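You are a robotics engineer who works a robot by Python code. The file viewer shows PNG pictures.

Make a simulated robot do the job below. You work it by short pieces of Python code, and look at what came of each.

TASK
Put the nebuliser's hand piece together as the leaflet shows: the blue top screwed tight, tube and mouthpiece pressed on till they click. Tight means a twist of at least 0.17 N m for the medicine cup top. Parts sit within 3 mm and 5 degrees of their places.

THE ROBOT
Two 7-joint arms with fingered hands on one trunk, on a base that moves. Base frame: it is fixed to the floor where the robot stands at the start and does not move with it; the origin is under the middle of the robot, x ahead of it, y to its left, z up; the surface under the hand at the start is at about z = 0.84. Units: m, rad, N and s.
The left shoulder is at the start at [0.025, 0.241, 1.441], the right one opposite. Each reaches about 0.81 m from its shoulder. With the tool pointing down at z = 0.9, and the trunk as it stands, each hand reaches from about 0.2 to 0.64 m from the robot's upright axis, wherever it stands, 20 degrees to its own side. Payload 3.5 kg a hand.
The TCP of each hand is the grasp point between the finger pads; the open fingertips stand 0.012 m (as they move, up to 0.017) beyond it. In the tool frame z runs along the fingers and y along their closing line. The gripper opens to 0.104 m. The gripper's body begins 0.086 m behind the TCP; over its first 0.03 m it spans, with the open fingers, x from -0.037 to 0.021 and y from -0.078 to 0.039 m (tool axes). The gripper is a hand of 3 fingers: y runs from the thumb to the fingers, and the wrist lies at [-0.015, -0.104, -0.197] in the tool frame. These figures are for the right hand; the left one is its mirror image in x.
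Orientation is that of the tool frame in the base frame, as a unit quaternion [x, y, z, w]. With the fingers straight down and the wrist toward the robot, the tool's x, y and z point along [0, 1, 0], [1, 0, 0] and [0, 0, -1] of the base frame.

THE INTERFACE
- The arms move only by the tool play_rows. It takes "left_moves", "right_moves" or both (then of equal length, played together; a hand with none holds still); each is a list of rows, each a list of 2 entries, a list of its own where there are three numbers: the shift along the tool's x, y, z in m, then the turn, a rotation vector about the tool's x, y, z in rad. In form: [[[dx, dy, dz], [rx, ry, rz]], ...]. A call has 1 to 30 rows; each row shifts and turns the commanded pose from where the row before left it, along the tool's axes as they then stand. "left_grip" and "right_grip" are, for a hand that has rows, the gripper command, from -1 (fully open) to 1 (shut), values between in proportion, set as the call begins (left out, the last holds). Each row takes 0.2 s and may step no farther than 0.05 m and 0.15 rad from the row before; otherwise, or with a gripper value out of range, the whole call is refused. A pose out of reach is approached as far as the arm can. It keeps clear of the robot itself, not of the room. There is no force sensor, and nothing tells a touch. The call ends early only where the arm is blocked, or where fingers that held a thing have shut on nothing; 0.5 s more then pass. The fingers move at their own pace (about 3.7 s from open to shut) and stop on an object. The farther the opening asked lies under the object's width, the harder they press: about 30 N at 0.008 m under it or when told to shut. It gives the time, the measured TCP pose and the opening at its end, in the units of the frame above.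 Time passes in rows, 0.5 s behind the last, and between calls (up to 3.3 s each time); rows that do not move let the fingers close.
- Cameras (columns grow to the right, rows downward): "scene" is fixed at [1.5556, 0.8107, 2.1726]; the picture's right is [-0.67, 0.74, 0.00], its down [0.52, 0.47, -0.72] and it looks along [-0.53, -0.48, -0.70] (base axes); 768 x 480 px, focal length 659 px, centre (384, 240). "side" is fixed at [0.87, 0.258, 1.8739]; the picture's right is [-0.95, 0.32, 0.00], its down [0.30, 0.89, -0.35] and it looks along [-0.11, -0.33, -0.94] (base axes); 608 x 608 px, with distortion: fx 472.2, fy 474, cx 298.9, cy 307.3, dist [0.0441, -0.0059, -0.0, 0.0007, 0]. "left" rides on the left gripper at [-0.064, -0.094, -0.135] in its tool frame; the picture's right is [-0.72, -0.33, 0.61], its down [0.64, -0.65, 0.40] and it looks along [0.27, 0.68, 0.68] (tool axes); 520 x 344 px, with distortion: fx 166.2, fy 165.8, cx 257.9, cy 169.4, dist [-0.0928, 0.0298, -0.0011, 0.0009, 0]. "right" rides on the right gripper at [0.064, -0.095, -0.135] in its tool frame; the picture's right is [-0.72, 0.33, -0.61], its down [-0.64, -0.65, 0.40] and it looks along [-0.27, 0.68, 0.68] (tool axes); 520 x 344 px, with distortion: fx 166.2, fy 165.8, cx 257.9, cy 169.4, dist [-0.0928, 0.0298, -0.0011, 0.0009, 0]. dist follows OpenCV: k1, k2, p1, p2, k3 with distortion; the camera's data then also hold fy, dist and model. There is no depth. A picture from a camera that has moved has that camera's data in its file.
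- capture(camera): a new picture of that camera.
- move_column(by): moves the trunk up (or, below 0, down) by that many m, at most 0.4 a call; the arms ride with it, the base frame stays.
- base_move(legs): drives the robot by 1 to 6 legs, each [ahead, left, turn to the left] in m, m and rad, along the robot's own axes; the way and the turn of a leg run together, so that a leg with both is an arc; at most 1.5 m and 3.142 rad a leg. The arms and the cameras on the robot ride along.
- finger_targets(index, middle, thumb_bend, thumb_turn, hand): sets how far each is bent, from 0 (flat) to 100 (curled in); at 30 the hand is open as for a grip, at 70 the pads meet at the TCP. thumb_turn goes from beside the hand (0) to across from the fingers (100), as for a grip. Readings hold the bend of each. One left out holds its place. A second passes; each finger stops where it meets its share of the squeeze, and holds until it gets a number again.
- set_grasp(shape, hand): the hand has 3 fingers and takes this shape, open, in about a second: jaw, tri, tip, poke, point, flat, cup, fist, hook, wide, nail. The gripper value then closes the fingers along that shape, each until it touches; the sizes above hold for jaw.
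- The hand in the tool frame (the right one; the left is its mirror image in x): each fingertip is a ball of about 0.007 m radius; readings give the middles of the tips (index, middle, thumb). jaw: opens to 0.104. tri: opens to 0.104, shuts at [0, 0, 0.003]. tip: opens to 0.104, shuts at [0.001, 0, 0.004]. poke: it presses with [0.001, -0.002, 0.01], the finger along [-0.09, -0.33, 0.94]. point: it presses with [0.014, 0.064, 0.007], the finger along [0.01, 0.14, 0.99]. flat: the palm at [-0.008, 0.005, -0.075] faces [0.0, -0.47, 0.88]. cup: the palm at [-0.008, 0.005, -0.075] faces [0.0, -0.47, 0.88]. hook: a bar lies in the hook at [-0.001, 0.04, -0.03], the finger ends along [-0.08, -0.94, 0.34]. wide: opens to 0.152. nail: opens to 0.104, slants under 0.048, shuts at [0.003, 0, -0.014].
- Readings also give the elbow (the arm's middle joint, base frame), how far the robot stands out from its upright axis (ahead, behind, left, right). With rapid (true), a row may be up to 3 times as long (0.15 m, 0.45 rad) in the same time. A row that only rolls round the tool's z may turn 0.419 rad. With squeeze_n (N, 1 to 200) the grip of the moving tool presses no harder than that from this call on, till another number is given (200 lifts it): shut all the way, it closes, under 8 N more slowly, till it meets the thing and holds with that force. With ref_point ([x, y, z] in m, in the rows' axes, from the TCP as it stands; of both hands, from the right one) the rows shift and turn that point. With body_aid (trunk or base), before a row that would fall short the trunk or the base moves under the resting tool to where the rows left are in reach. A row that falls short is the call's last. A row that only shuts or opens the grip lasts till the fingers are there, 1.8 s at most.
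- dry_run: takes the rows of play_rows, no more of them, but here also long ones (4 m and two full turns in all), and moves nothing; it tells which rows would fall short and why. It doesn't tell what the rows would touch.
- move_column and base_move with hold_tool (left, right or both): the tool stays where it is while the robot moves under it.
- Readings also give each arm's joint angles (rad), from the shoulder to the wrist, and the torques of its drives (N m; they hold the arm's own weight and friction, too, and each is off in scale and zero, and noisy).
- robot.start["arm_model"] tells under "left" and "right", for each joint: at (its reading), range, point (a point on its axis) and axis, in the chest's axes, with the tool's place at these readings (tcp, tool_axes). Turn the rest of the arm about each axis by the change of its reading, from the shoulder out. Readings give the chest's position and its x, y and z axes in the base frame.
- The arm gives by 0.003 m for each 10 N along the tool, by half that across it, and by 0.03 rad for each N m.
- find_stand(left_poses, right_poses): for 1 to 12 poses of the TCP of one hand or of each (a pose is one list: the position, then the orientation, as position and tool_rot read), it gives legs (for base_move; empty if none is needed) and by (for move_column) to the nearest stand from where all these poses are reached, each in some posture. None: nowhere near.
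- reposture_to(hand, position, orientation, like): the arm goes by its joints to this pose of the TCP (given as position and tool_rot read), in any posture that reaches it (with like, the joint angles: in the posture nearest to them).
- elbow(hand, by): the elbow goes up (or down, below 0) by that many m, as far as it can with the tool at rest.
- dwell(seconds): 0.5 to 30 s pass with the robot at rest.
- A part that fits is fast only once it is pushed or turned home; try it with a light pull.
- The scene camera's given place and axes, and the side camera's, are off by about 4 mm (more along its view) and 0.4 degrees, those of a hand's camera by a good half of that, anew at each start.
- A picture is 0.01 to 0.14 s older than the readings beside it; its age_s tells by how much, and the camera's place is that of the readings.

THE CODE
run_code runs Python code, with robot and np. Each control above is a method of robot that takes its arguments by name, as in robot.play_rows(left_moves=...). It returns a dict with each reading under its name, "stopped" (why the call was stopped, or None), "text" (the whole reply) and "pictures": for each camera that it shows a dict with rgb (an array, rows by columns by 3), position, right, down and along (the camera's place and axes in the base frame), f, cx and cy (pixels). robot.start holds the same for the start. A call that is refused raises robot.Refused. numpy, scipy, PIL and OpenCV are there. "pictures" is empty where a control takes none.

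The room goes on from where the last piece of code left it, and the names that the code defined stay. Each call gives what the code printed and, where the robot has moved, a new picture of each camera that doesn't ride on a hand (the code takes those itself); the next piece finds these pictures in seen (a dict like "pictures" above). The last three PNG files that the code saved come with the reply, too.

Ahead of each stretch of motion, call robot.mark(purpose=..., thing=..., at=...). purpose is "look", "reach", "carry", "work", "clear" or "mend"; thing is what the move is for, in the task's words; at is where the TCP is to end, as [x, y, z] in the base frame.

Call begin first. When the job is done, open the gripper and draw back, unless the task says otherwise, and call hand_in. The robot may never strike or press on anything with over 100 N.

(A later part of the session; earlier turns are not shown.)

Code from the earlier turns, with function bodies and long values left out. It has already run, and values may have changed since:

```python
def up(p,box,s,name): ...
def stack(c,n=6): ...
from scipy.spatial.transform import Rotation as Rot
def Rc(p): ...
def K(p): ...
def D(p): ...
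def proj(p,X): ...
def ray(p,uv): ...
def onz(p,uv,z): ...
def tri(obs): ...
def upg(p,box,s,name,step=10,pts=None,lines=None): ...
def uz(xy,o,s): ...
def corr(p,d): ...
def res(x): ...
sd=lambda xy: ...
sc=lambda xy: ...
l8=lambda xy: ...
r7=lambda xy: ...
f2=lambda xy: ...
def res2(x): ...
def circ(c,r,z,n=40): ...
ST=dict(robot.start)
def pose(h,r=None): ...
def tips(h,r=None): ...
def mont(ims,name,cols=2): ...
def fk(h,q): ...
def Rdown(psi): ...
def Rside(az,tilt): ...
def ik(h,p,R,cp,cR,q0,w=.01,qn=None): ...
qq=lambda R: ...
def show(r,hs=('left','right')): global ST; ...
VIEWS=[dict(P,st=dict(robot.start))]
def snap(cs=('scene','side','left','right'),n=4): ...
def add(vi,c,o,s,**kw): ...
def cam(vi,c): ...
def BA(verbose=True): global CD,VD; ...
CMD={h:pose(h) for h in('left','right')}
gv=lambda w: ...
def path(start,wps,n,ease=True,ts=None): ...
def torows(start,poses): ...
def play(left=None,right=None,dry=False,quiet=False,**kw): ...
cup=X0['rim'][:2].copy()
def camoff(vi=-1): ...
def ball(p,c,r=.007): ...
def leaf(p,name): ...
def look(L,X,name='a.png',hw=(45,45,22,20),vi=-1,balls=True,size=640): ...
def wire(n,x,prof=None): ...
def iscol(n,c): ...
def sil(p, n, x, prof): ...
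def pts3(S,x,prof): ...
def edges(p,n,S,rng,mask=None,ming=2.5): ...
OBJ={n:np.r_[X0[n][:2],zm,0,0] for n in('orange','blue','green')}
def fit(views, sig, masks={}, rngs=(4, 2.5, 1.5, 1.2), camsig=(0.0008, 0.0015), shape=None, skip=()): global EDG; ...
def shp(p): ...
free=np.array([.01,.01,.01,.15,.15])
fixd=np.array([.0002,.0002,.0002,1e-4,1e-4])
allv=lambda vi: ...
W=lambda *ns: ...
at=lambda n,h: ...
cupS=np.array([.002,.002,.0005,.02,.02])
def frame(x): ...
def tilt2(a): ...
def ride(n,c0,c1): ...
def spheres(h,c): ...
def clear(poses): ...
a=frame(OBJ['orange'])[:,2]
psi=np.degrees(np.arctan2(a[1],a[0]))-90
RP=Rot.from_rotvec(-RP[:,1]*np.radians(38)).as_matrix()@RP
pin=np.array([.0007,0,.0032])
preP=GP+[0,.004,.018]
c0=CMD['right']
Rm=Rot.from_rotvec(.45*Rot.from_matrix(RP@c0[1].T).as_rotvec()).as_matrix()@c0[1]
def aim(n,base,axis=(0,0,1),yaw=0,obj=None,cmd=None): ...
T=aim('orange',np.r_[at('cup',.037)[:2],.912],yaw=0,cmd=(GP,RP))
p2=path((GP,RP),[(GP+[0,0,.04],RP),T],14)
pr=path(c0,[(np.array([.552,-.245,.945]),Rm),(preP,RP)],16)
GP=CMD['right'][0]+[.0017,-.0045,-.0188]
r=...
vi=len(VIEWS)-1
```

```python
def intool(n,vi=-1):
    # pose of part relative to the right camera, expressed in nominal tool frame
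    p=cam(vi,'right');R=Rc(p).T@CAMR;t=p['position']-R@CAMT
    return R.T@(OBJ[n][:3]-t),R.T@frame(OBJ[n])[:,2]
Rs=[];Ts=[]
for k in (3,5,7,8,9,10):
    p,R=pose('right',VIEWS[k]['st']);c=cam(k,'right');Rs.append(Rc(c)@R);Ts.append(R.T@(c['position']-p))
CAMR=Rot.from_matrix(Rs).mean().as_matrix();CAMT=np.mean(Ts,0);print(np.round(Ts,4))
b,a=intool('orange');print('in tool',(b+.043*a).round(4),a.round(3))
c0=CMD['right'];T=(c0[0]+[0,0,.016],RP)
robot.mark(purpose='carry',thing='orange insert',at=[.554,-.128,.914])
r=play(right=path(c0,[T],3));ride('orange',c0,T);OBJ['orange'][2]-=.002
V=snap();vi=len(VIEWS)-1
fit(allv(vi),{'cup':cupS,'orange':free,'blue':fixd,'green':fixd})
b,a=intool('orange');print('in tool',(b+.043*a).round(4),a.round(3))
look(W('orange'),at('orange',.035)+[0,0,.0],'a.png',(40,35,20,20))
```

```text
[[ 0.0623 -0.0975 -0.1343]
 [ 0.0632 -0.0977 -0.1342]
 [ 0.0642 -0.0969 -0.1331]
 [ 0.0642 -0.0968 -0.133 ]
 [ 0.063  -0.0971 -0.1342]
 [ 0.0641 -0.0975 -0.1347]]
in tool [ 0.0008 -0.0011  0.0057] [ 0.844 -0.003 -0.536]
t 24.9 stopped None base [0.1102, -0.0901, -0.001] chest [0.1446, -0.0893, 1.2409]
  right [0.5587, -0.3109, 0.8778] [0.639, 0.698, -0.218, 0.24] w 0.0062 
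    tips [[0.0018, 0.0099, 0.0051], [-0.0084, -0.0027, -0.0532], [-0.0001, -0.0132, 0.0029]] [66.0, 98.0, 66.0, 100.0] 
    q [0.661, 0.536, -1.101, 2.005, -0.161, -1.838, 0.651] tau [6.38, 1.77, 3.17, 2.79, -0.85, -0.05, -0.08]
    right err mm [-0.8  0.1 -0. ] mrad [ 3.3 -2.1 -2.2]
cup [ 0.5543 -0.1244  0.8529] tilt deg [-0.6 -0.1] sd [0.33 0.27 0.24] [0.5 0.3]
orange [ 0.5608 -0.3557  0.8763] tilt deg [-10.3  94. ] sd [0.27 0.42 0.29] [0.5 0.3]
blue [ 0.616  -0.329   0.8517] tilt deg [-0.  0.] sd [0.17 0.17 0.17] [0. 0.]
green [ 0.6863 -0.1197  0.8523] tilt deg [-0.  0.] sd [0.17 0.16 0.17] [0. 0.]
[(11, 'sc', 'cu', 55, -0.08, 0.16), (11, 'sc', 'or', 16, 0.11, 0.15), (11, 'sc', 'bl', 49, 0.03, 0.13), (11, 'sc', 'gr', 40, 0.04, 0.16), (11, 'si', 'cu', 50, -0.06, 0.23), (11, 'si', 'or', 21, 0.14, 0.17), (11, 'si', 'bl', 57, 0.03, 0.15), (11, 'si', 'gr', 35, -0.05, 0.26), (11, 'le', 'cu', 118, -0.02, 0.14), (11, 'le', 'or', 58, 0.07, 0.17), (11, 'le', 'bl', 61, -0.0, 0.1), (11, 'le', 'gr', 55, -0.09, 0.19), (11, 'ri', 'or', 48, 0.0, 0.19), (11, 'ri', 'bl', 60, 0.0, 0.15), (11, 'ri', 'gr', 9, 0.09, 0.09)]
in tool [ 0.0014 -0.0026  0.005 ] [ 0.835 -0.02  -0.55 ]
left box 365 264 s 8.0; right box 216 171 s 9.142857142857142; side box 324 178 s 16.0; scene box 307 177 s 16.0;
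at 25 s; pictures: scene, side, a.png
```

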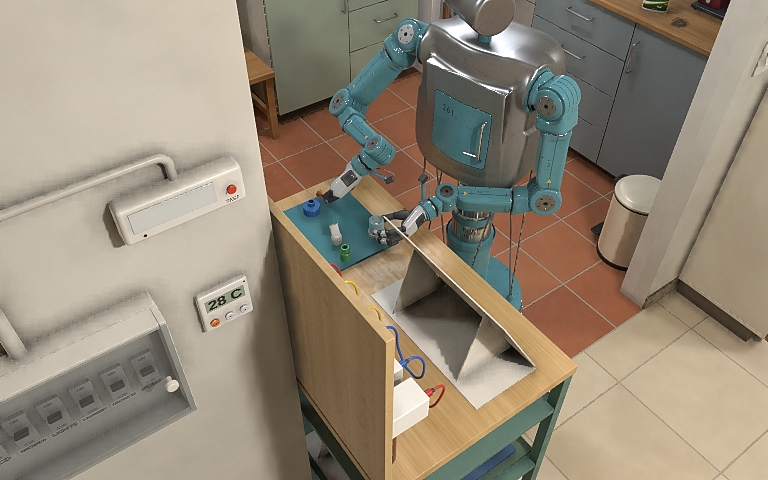

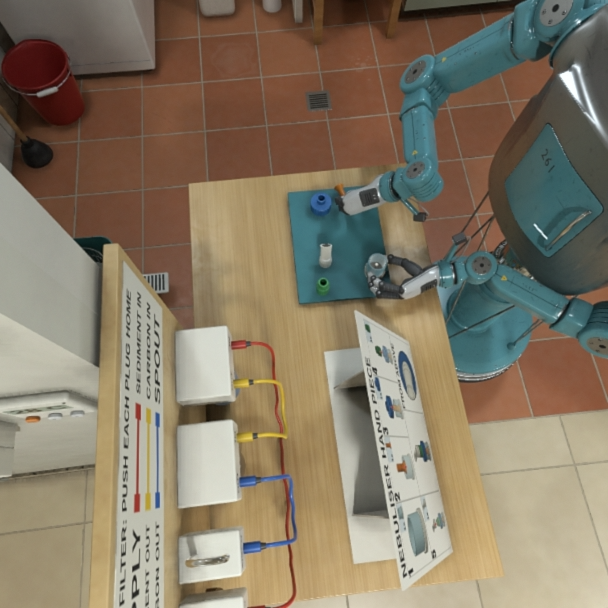

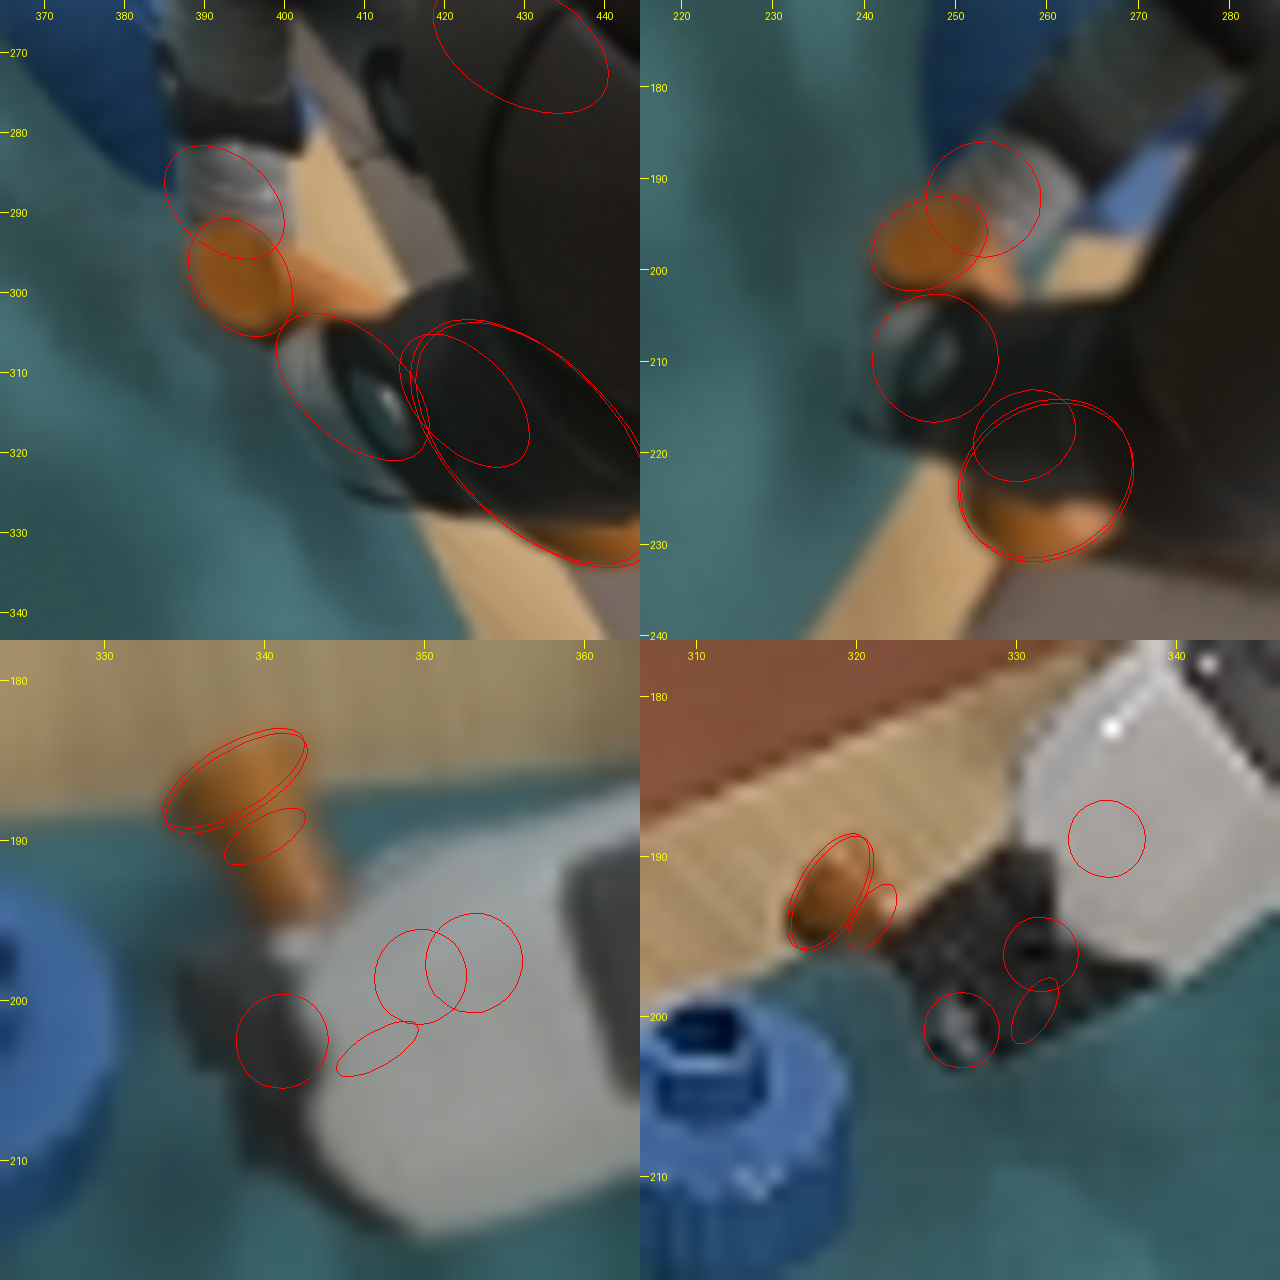

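```python
def slerp(R0,R1,t): return Rot.from_rotvec(t*Rot.from_matrix(R1@R0.T).as_rotvec()).as_matrix()@R0
def trace(n,c0,poses):
    out=[]
    for c in poses:
        dR=c[1]@c0[1].T;w=c[0]+(np.concatenate(wire(n,OBJ[n]))-c0[0])@dR.T;out.append(w[w[:,2].argmin()].round(3).tolist())
    return out
c0=CMD['right'];T=aim('orange',np.r_[at('cup',.037)[:2],.911],yaw=0)
pr=path(c0,[(np.array([.558,-.285,.925]),slerp(RP,T[1],.27)),(np.array([.556,-.185,T[0][2]+.008]),slerp(RP,T[1],.8)),T],18,ts=np.array([0,.29,.76,1]))
print(trace('orange',c0,pr),min(clear(pr)),np.linalg.norm(np.array(torows(c0,pr)),axis=2).max(0))
r=play(right=pr);ride('orange',c0,T)
V=snap();vi=len(VIEWS)-1;camoff()
fit(allv(vi),{'cup':cupS,'orange':free,'blue':fixd,'green':fixd})
b,a=intool('orange');print('in tool',(b+.043*a).round(4),a.round(3))
print('noz',at('cup',.037))
look(W('cup','orange')+wire('cup',OBJ['cup'],[(.003,.037)]),np.r_[cup,.91],'a.png',(50,40,20,20),balls=False)
```

```text
[[0.561, -0.354, 0.868], [0.561, -0.352, 0.872], [0.561, -0.347, 0.877], [0.56, -0.341, 0.883], [0.56, -0.332, 0.889], [0.559, -0.321, 0.893], [0.558, -0.307, 0.897], [0.557, -0.289, 0.901], [0.556, -0.267, 0.905], [0.555, -0.244, 0.91], [0.554, -0.22, 0.913], [0.553, -0.197, 0.915], [0.553, -0.178, 0.916], [0.553, -0.16, 0.916], [0.553, -0.144, 0.915], [0.553, -0.13, 0.914], [0.553, -0.12, 0.912], [0.564, -0.117, 0.911]] 0.043 [0.01847396 0.14511271]
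t 29.0 stopped None base [0.1102, -0.0901, -0.001] chest [0.1447, -0.0894, 1.2408]
  right [0.5585, -0.1282, 0.9549] [0.592, 0.653, 0.308, -0.36] w 0.0062 
    tips [[0.0018, 0.0099, 0.0051], [-0.0084, -0.0027, -0.0532], [-0.0001, -0.0132, 0.0029]] [66.0, 98.0, 66.0, 100.0] 
    q [0.278, 0.394, -0.37, 2.004, 0.927, -0.977, 0.742] tau [5.83, 3.04, 2.36, 3.71, 0.27, 0.91, -0.07]
    right err mm [ 0.4  0.9 -0.4] mrad [-1.   5.9  0.1]
left cam in tool [-0.065  -0.0972 -0.1333]
right cam in tool [ 0.0632 -0.0962 -0.1362]
cup [ 0.5543 -0.1247  0.8526] tilt deg [-0.1 -0.1] sd [0.3  0.26 0.24] [0.4 0.3]
orange [ 0.5557 -0.1255  0.9113] tilt deg [0.1 0.2] sd [0.29 0.24 0.25] [0.4 0.3]
blue [ 0.6161 -0.329   0.8517] tilt deg [-0.  0.] sd [0.17 0.17 0.18] [0. 0.]
green [ 0.6862 -0.1198  0.8523] tilt deg [-0.  0.] sd [0.17 0.17 0.18] [0. 0.]
[(12, 'sc', 'cu', 55, -0.04, 0.23), (12, 'sc', 'or', 29, 0.17, 0.21), (12, 'sc', 'bl', 49, 0.04, 0.13), (12, 'sc', 'gr', 36, -0.12, 0.25), (12, 'si', 'cu', 47, 0.1, 0.32), (12, 'si', 'or', 37, 0.15, 0.23), (12, 'si', 'bl', 60, 0.04, 0.15), (12, 'si', 'gr', 39, -0.03, 0.3), (12, 'le', 'cu', 85, -0.0, 0.11), (12, 'le', 'or', 109, 0.07, 0.18), (12, 'le', 'bl', 114, -0.12, 0.19), (12, 'le', 'gr', 55, -0.09, 0.2), (12, 'ri', 'cu', 87, -0.03, 0.31), (12, 'ri', 'or', 47, 0.03, 0.16)]
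in tool [ 0.0013 -0.0022  0.0055] [ 0.836 -0.019 -0.549]
noz [ 0.55424988 -0.12480564  0.88962978]
left box 237 128 s 6.4; right box 218 181 s 8.0; side box 356 242 s 16.0; scene box 356 199 s 16.0;
at 29 s; pictures: scene, side, a.png
```

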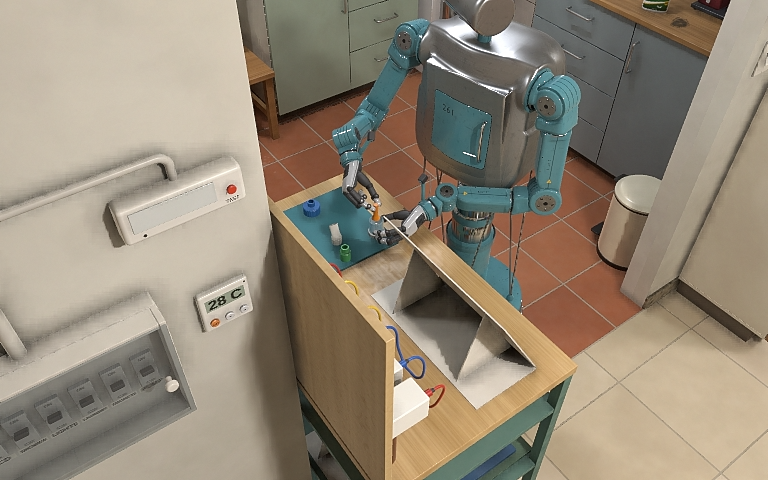

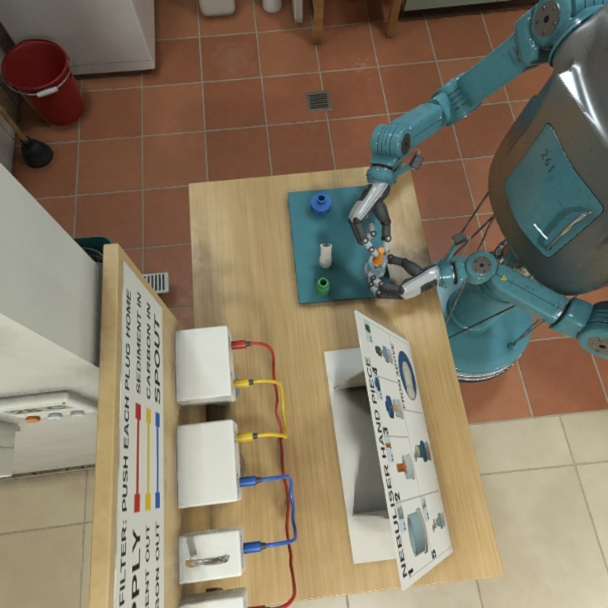

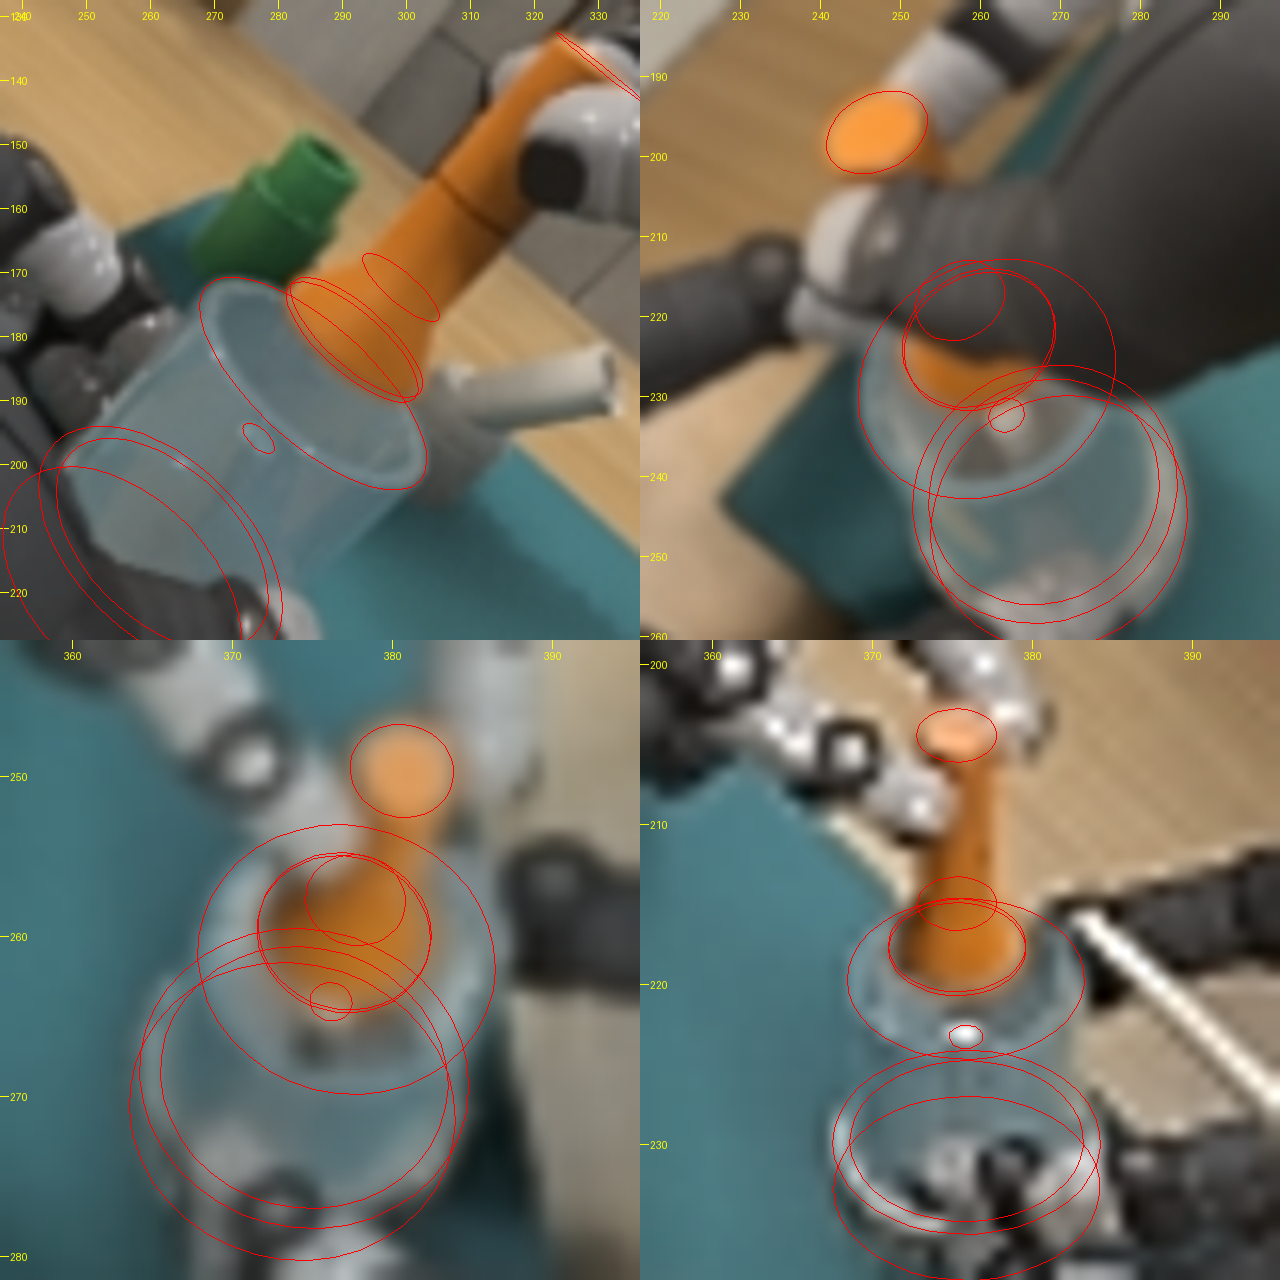

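```python
c0=CMD['right'];nz=np.array([.5542,-.1246])
T1=aim('orange',np.r_[nz,.896]);T=aim('orange',np.r_[nz,.8692])
r=play(right=path(c0,[T1,T],9));ride('orange',c0,T)
V=snap();vi=len(VIEWS)-1
fit(allv(vi),{'cup':cupS,'orange':np.array([.003,.003,.003,.03,.03]),'blue':fixd,'green':fixd},rngs=(2.5,1.5,1.2))
b,a=intool('orange');print('in tool',(b+.043*a).round(4),a.round(3))
look(W('cup','orange'),np.r_[cup,.895],'a.png',(45,35,20,20),balls=False)
```

```text
t 31.1 stopped None base [0.1102, -0.0901, -0.001] chest [0.1447, -0.0893, 1.2408]
  right [0.5558, -0.1277, 0.9133] [0.589, 0.653, 0.312, -0.359] w 0.0062 
    tips [[0.0018, 0.0099, 0.0051], [-0.0084, -0.0027, -0.0532], [-0.0001, -0.0132, 0.0029]] [66.0, 98.0, 67.0, 100.0] 
    q [0.222, 0.387, -0.396, 1.906, 0.963, -0.857, 0.616] tau [5.25, 2.33, 2.01, 3.69, 0.44, 0.81, -0.08]
    right err mm [-0.7  0.6  0.2] mrad [ 2.1 -0.9  0.6]
cup [ 0.5545 -0.1244  0.8527] tilt deg [ 0.1 -0.6] sd [0.3  0.26 0.23] [0.4 0.3]
orange [ 0.554  -0.1238  0.8685] tilt deg [-1.  0.] sd [0.93 0.59 0.27] [1.2 0.8]
blue [ 0.6161 -0.329   0.8517] tilt deg [-0.  0.] sd [0.17 0.17 0.18] [0. 0.]
green [ 0.6862 -0.1199  0.8522] tilt deg [-0.  0.] sd [0.17 0.17 0.17] [0. 0.]
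[(13, 'sc', 'cu', 52, -0.05, 0.21), (13, 'sc', 'or', 6, -0.03, 0.11), (13, 'sc', 'bl', 48, 0.05, 0.14), (13, 'sc', 'gr', 38, -0.06, 0.2), (13, 'si', 'cu', 53, 0.01, 0.26), (13, 'si', 'or', 16, 0.15, 0.16), (13, 'si', 'bl', 57, 0.03, 0.15), (13, 'si', 'gr', 37, -0.13, 0.28), (13, 'le', 'cu', 108, -0.01, 0.21), (13, 'le', 'or', 36, -0.11, 0.25), (13, 'le', 'bl', 114, -0.13, 0.14), (13, 'le', 'gr', 53, -0.01, 0.21), (13, 'ri', 'cu', 80, 0.02, 0.38), (13, 'ri', 'or', 26, 0.06, 0.21), (13, 'ri', 'gr', 23, 0.1, 0.1)]
in tool [ 0.0016 -0.0022  0.0055] [ 0.837 -0.031 -0.546]
left box 233 143 s 7.111111111111111; right box 219 171 s 9.142857142857142; side box 355 245 s 16.0; scene box 356 203 s 16.0;
at 31 s; pictures: scene, side, a.png
```

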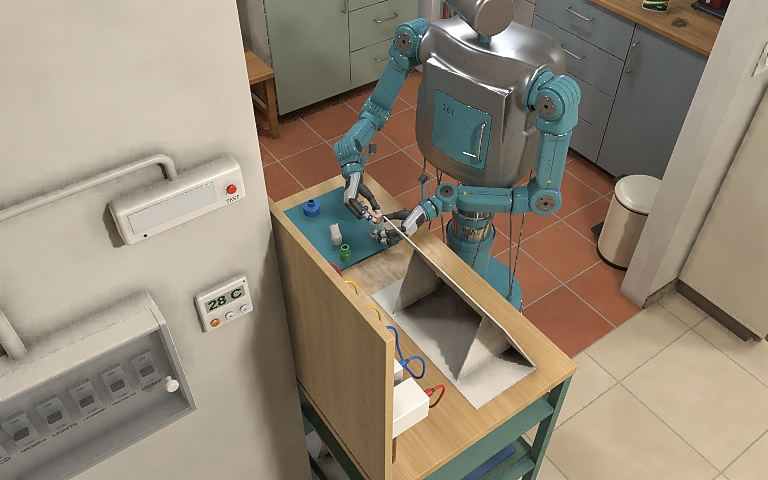

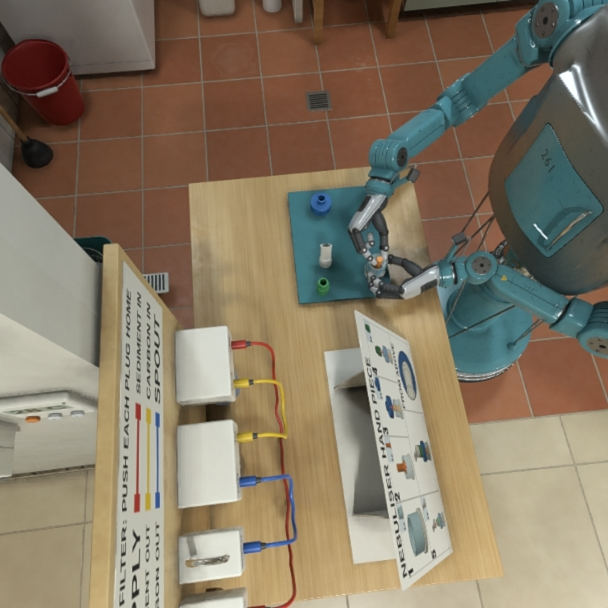

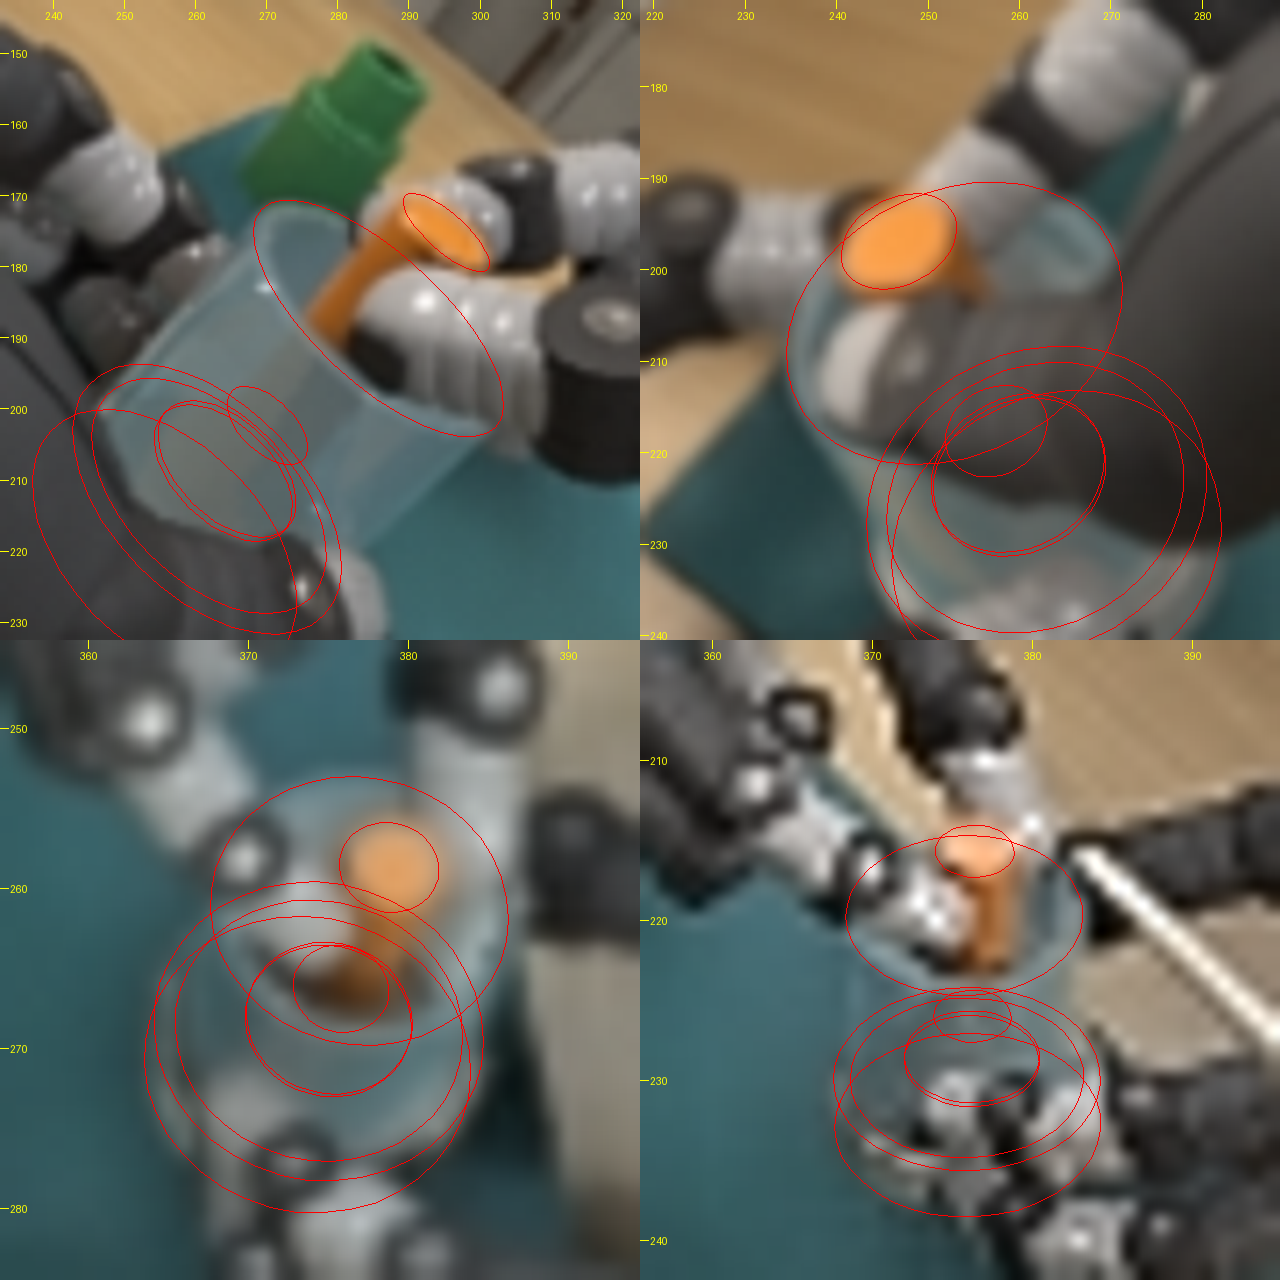

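```python
robot.mark(purpose='clear',thing='orange insert',at=[.557,-.15,.945])
r=play(right=[CMD['right']],right_grip=gv(.026))
V=snap();vi=len(VIEWS)-1
OBJ['orange'][2]-=.003
fit(allv(vi),{'cup':cupS,'orange':np.array([.002,.002,.004,.03,.03]),'blue':fixd,'green':fixd},rngs=(3.5,2.5,1.5,1.2))
print(at('orange',.05),at('cup',.051))
look(W('cup','orange'),np.r_[cup,.895],'a.png',(45,35,20,20),balls=False)
```

```text
t 32.7 stopped None base [0.1102, -0.0901, -0.001] chest [0.1444, -0.0893, 1.2409]
  right [0.5559, -0.127, 0.9141] [0.589, 0.653, 0.313, -0.358] w 0.0296 
    tips [[-0.0005, 0.0187, 0.0029], [-0.0088, -0.0036, -0.0497], [0.0003, -0.0229, 0.0028]] [61.0, 94.0, 59.0, 100.0] 
    q [0.222, 0.387, -0.396, 1.906, 0.965, -0.855, 0.616] tau [4.63, 4.32, 2.22, 2.84, -0.16, 0.58, -0.17]
    right err mm [-0.6  1.3  1. ] mrad [ 2.3 -3.4 -0.8]
cup [ 0.5538 -0.1246  0.8532] tilt deg [ 1.9 -0.6] sd [0.3  0.26 0.23] [0.4 0.3]
orange [ 0.5558 -0.1247  0.8648] tilt deg [ 0.1 -0.4] sd [0.78 0.65 0.27] [1.  0.9]
blue [ 0.6161 -0.3291  0.8516] tilt deg [-0.  0.] sd [0.17 0.17 0.18] [0. 0.]
green [ 0.6862 -0.1199  0.8522] tilt deg [-0.  0.] sd [0.17 0.17 0.17] [0. 0.]
[(14, 'sc', 'cu', 57, -0.02, 0.23), (14, 'sc', 'or', 7, 0.44, 0.44), (14, 'sc', 'bl', 49, 0.07, 0.12), (14, 'sc', 'gr', 38, -0.09, 0.16), (14, 'si', 'cu', 52, 0.04, 0.2), (14, 'si', 'or', 17, 0.13, 0.15), (14, 'si', 'bl', 59, 0.01, 0.18), (14, 'si', 'gr', 37, -0.11, 0.29), (14, 'le', 'cu', 110, -0.0, 0.2), (14, 'le', 'or', 31, -0.03, 0.17), (14, 'le', 'bl', 113, -0.12, 0.19), (14, 'le', 'gr', 54, 0.1, 0.28), (14, 'ri', 'cu', 86, -0.06, 0.44), (14, 'ri', 'or', 36, 0.1, 0.18), (14, 'ri', 'gr', 15, -0.06, 0.13)]
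[ 0.55591002 -0.12503556  0.91481715] [ 0.55540838 -0.12510552  0.90414805]
left box 233 143 s 7.111111111111111; right box 219 171 s 9.142857142857142; side box 355 245 s 16.0; scene box 356 203 s 16.0;
at 33 s; pictures: scene, side, a.png
```

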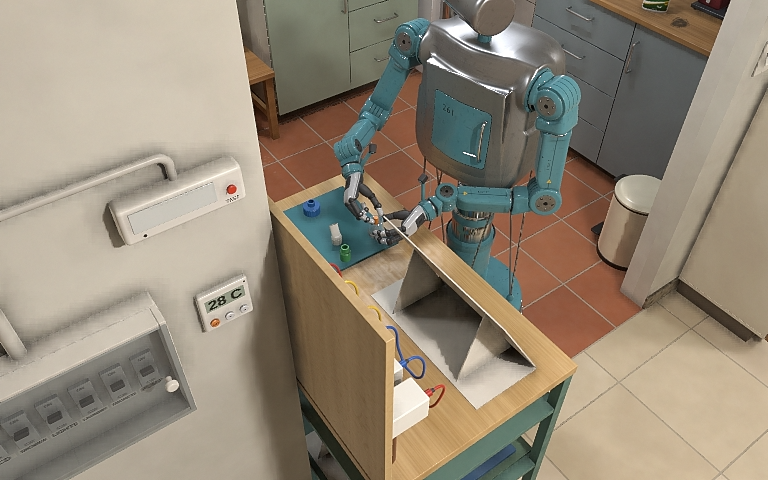

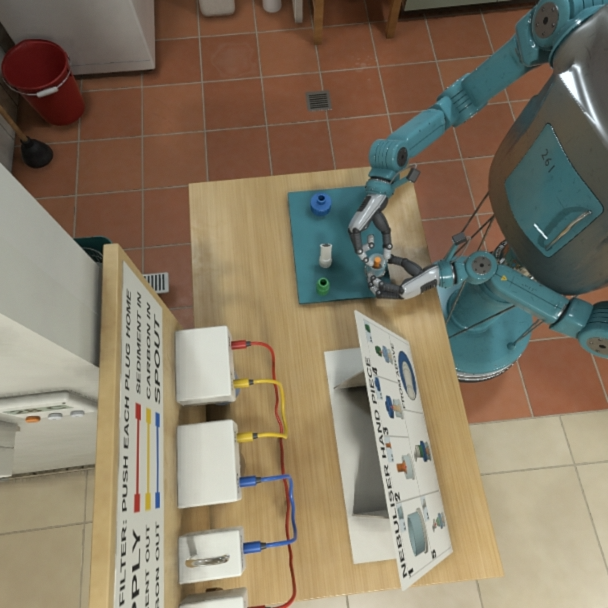

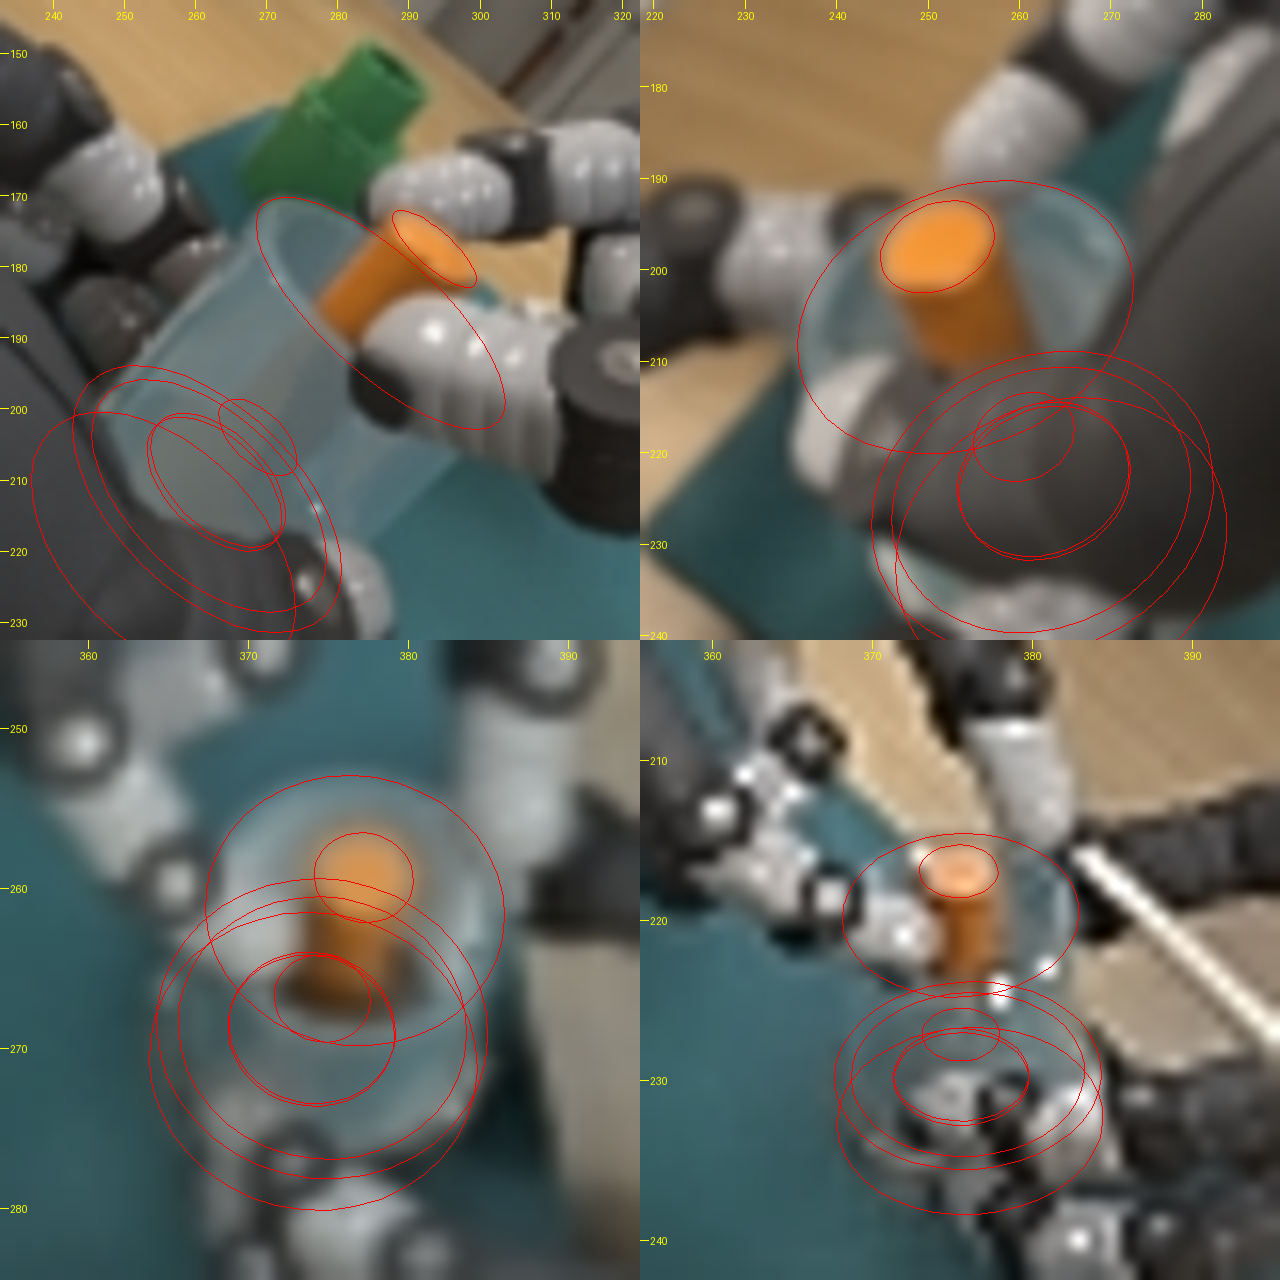

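```python
RB=Rdown(35);GB=np.r_[OBJ['blue'][:2],.872]-RB@np.array([-.001,-.001,0])
preB=GB+[0,0,.046]
c0=CMD['right']
pr=path(c0,[(c0[0]+[0,-.012,.024],c0[1]),(np.array([.58,-.23,.965]),slerp(c0[1],RB,.55)),(preB,RB)],16)
print(min(clear(pr)),np.linalg.norm(np.array(torows(c0,pr)),axis=2).max(0))
robot.mark(purpose='reach',thing='blue medicine cup top',at=GB.round(4).tolist())
r=play(right=pr)
if not r['stopped']:
    r=robot.set_grasp(shape='jaw',hand='right');show(r)
V=snap();vi=len(VIEWS)-1
fit(allv(vi),{'cup':cupS,'orange':np.array([.002,.002,.004,.03,.03]),'blue':fixd,'green':fixd},rngs=(3,2,1.5,1.2))
print(at('orange',.05),at('cup',.051))
print(intool('blue'))
look(W('cup','orange'),np.r_[cup,.895],'a.png',(45,35,20,20),balls=False,size=500)
look(W('blue'),at('blue',.04),'b.png',(60,60,30,30),size=500)
```

```text
0.036 [0.01790934 0.13915302]
t 33.7 stopped stopped in row 4 (right hand): the held thing left the tool; the commanded pose is now the measured one base [0.1102, -0.0901, -0.001] chest [0.1446, -0.0894, 1.2408]
  right [0.5561, -0.1514, 0.9447] [0.59, 0.661, 0.304, -0.35] w 0.0236 
    tips [[0.0005, 0.0198, 0.0039], [-0.0087, -0.0047, -0.0463], [-0.0003, -0.0214, 0.0026]] [59.0, 93.0, 61.0, 100.0] 
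    q [0.248, 0.461, -0.346, 1.991, 1.007, -0.939, 0.667] tau [5.85, 4.67, 2.65, 3.68, 0.46, 0.8, -0.16]
    right err mm [-60.2 176.3  26.7] mrad [ 905.6  357.2 -458. ]
time: 33.7
left_position: [0.5571, -0.1174, 0.8743]
left_tool_rot: [0.332, 0.715, -0.263, 0.556]
left_grip_width: 0.0357
left_shape: jaw
left_bend: [59.0, 58.0, 55.0, 100.0]
left_fingertips: [[-0.0055, 0.0213, 0.0039], [0.0106, 0.0239, 0.0025], [-0.0003, -0.0316, 0.0026]]
left_joint angles: [0.087, 0.176, -0.902, 1.721, -1.162, -0.721, 2.758]
left_joint torques: [4.31, -2.09, 1.26, 4.75, -0.64, 0.17, -0.06]
left_elbow: [0.178, 0.1861, 0.9364]
right_position: [0.5561, -0.1514, 0.9447]
right_tool_rot: [0.59, 0.661, 0.304, -0.35]
right_grip_width: 0.0236
right_shape: tip
right_bend: [59.0, 93.0, 61.0, 100.0]
right_fingertips: [[0.0005, 0.0198, 0.0039], [-0.0087, -0.0047, -0.0463], [-0.0003, -0.0214, 0.0026]]
right_joint angles: [0.248, 0.461, -0.346, 1.991, 1.007, -0.939, 0.667]
right_joint torques: [5.85, 4.67, 2.65, 3.68, 0.46, 0.8, -0.16]
right_elbow: [0.2309, -0.4545, 0.9691]
right joints allow a turn about the tool's z of: [2.443, -3.142]
trunk travel left (down, up): [-0.335, 0.42]
robot x, y, heading: [0.1102, -0.0901, -0.001]
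stands out: [0.5, 0.24, 0.336, 0.436]
chest position: [0.1446, -0.0894, 1.2408]
chest axes: [[0.9949, 0.0, -0.1013], [0.0, 1.0, 0.0001], [0.1013, -0.0001, 0.9949]]
stopped in row 4 (right hand): the held thing left the tool; the commanded pose is now the measured one
cup [ 0.5538 -0.1253  0.8531] tilt deg [1.4 0.7] sd [0.3  0.26 0.23] [0.4 0.3]
orange [ 0.5552 -0.1248  0.8645] tilt deg [-0.2  0.2] sd [0.87 0.56 0.29] [1.1 0.7]
blue [ 0.6161 -0.3291  0.8516] tilt deg [-0.  0.] sd [0.17 0.17 0.18] [0. 0.]
green [ 0.6862 -0.12    0.8522] tilt deg [-0.  0.] sd [0.17 0.17 0.18] [0. 0.]
[(15, 'sc', 'cu', 55, -0.02, 0.21), (15, 'sc', 'or', 9, 0.16, 0.18), (15, 'sc', 'bl', 49, 0.02, 0.17), (15, 'sc', 'gr', 36, -0.1, 0.19), (15, 'si', 'cu', 59, 0.14, 0.33), (15, 'si', 'or', 17, 0.01, 0.1), (15, 'si', 'bl', 59, 0.03, 0.15), (15, 'si', 'gr', 38, -0.17, 0.26), (15, 'le', 'cu', 106, -0.03, 0.18), (15, 'le', 'or', 45, 0.08, 0.11), (15, 'le', 'bl', 115, -0.13, 0.2), (15, 'le', 'gr', 53, -0.09, 0.2), (15, 'ri', 'cu', 87, -0.05, 0.18), (15, 'ri', 'or', 13, -0.01, 0.08)]
[ 0.5549675  -0.12455162  0.91445392] [ 0.55502331 -0.12471239  0.90410563]
(array([-0.17885649,  0.03836704, -0.09671839]), array([ 0.82302362, -0.00697758, -0.56796429]))
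left box 233 143 s 5.555555555555555; right box 208 181 s 7.142857142857143; side box 355 245 s 12.5; scene box 356 203 s 12.5; 
left box 337 196 s 4.166666666666667; right box 380 159 s 4.166666666666667; side box 291 168 s 8.333333333333334; scene box 281 171 s 8.333333333333334;
at 34 s; pictures: scene, side, a.png, b.png
```

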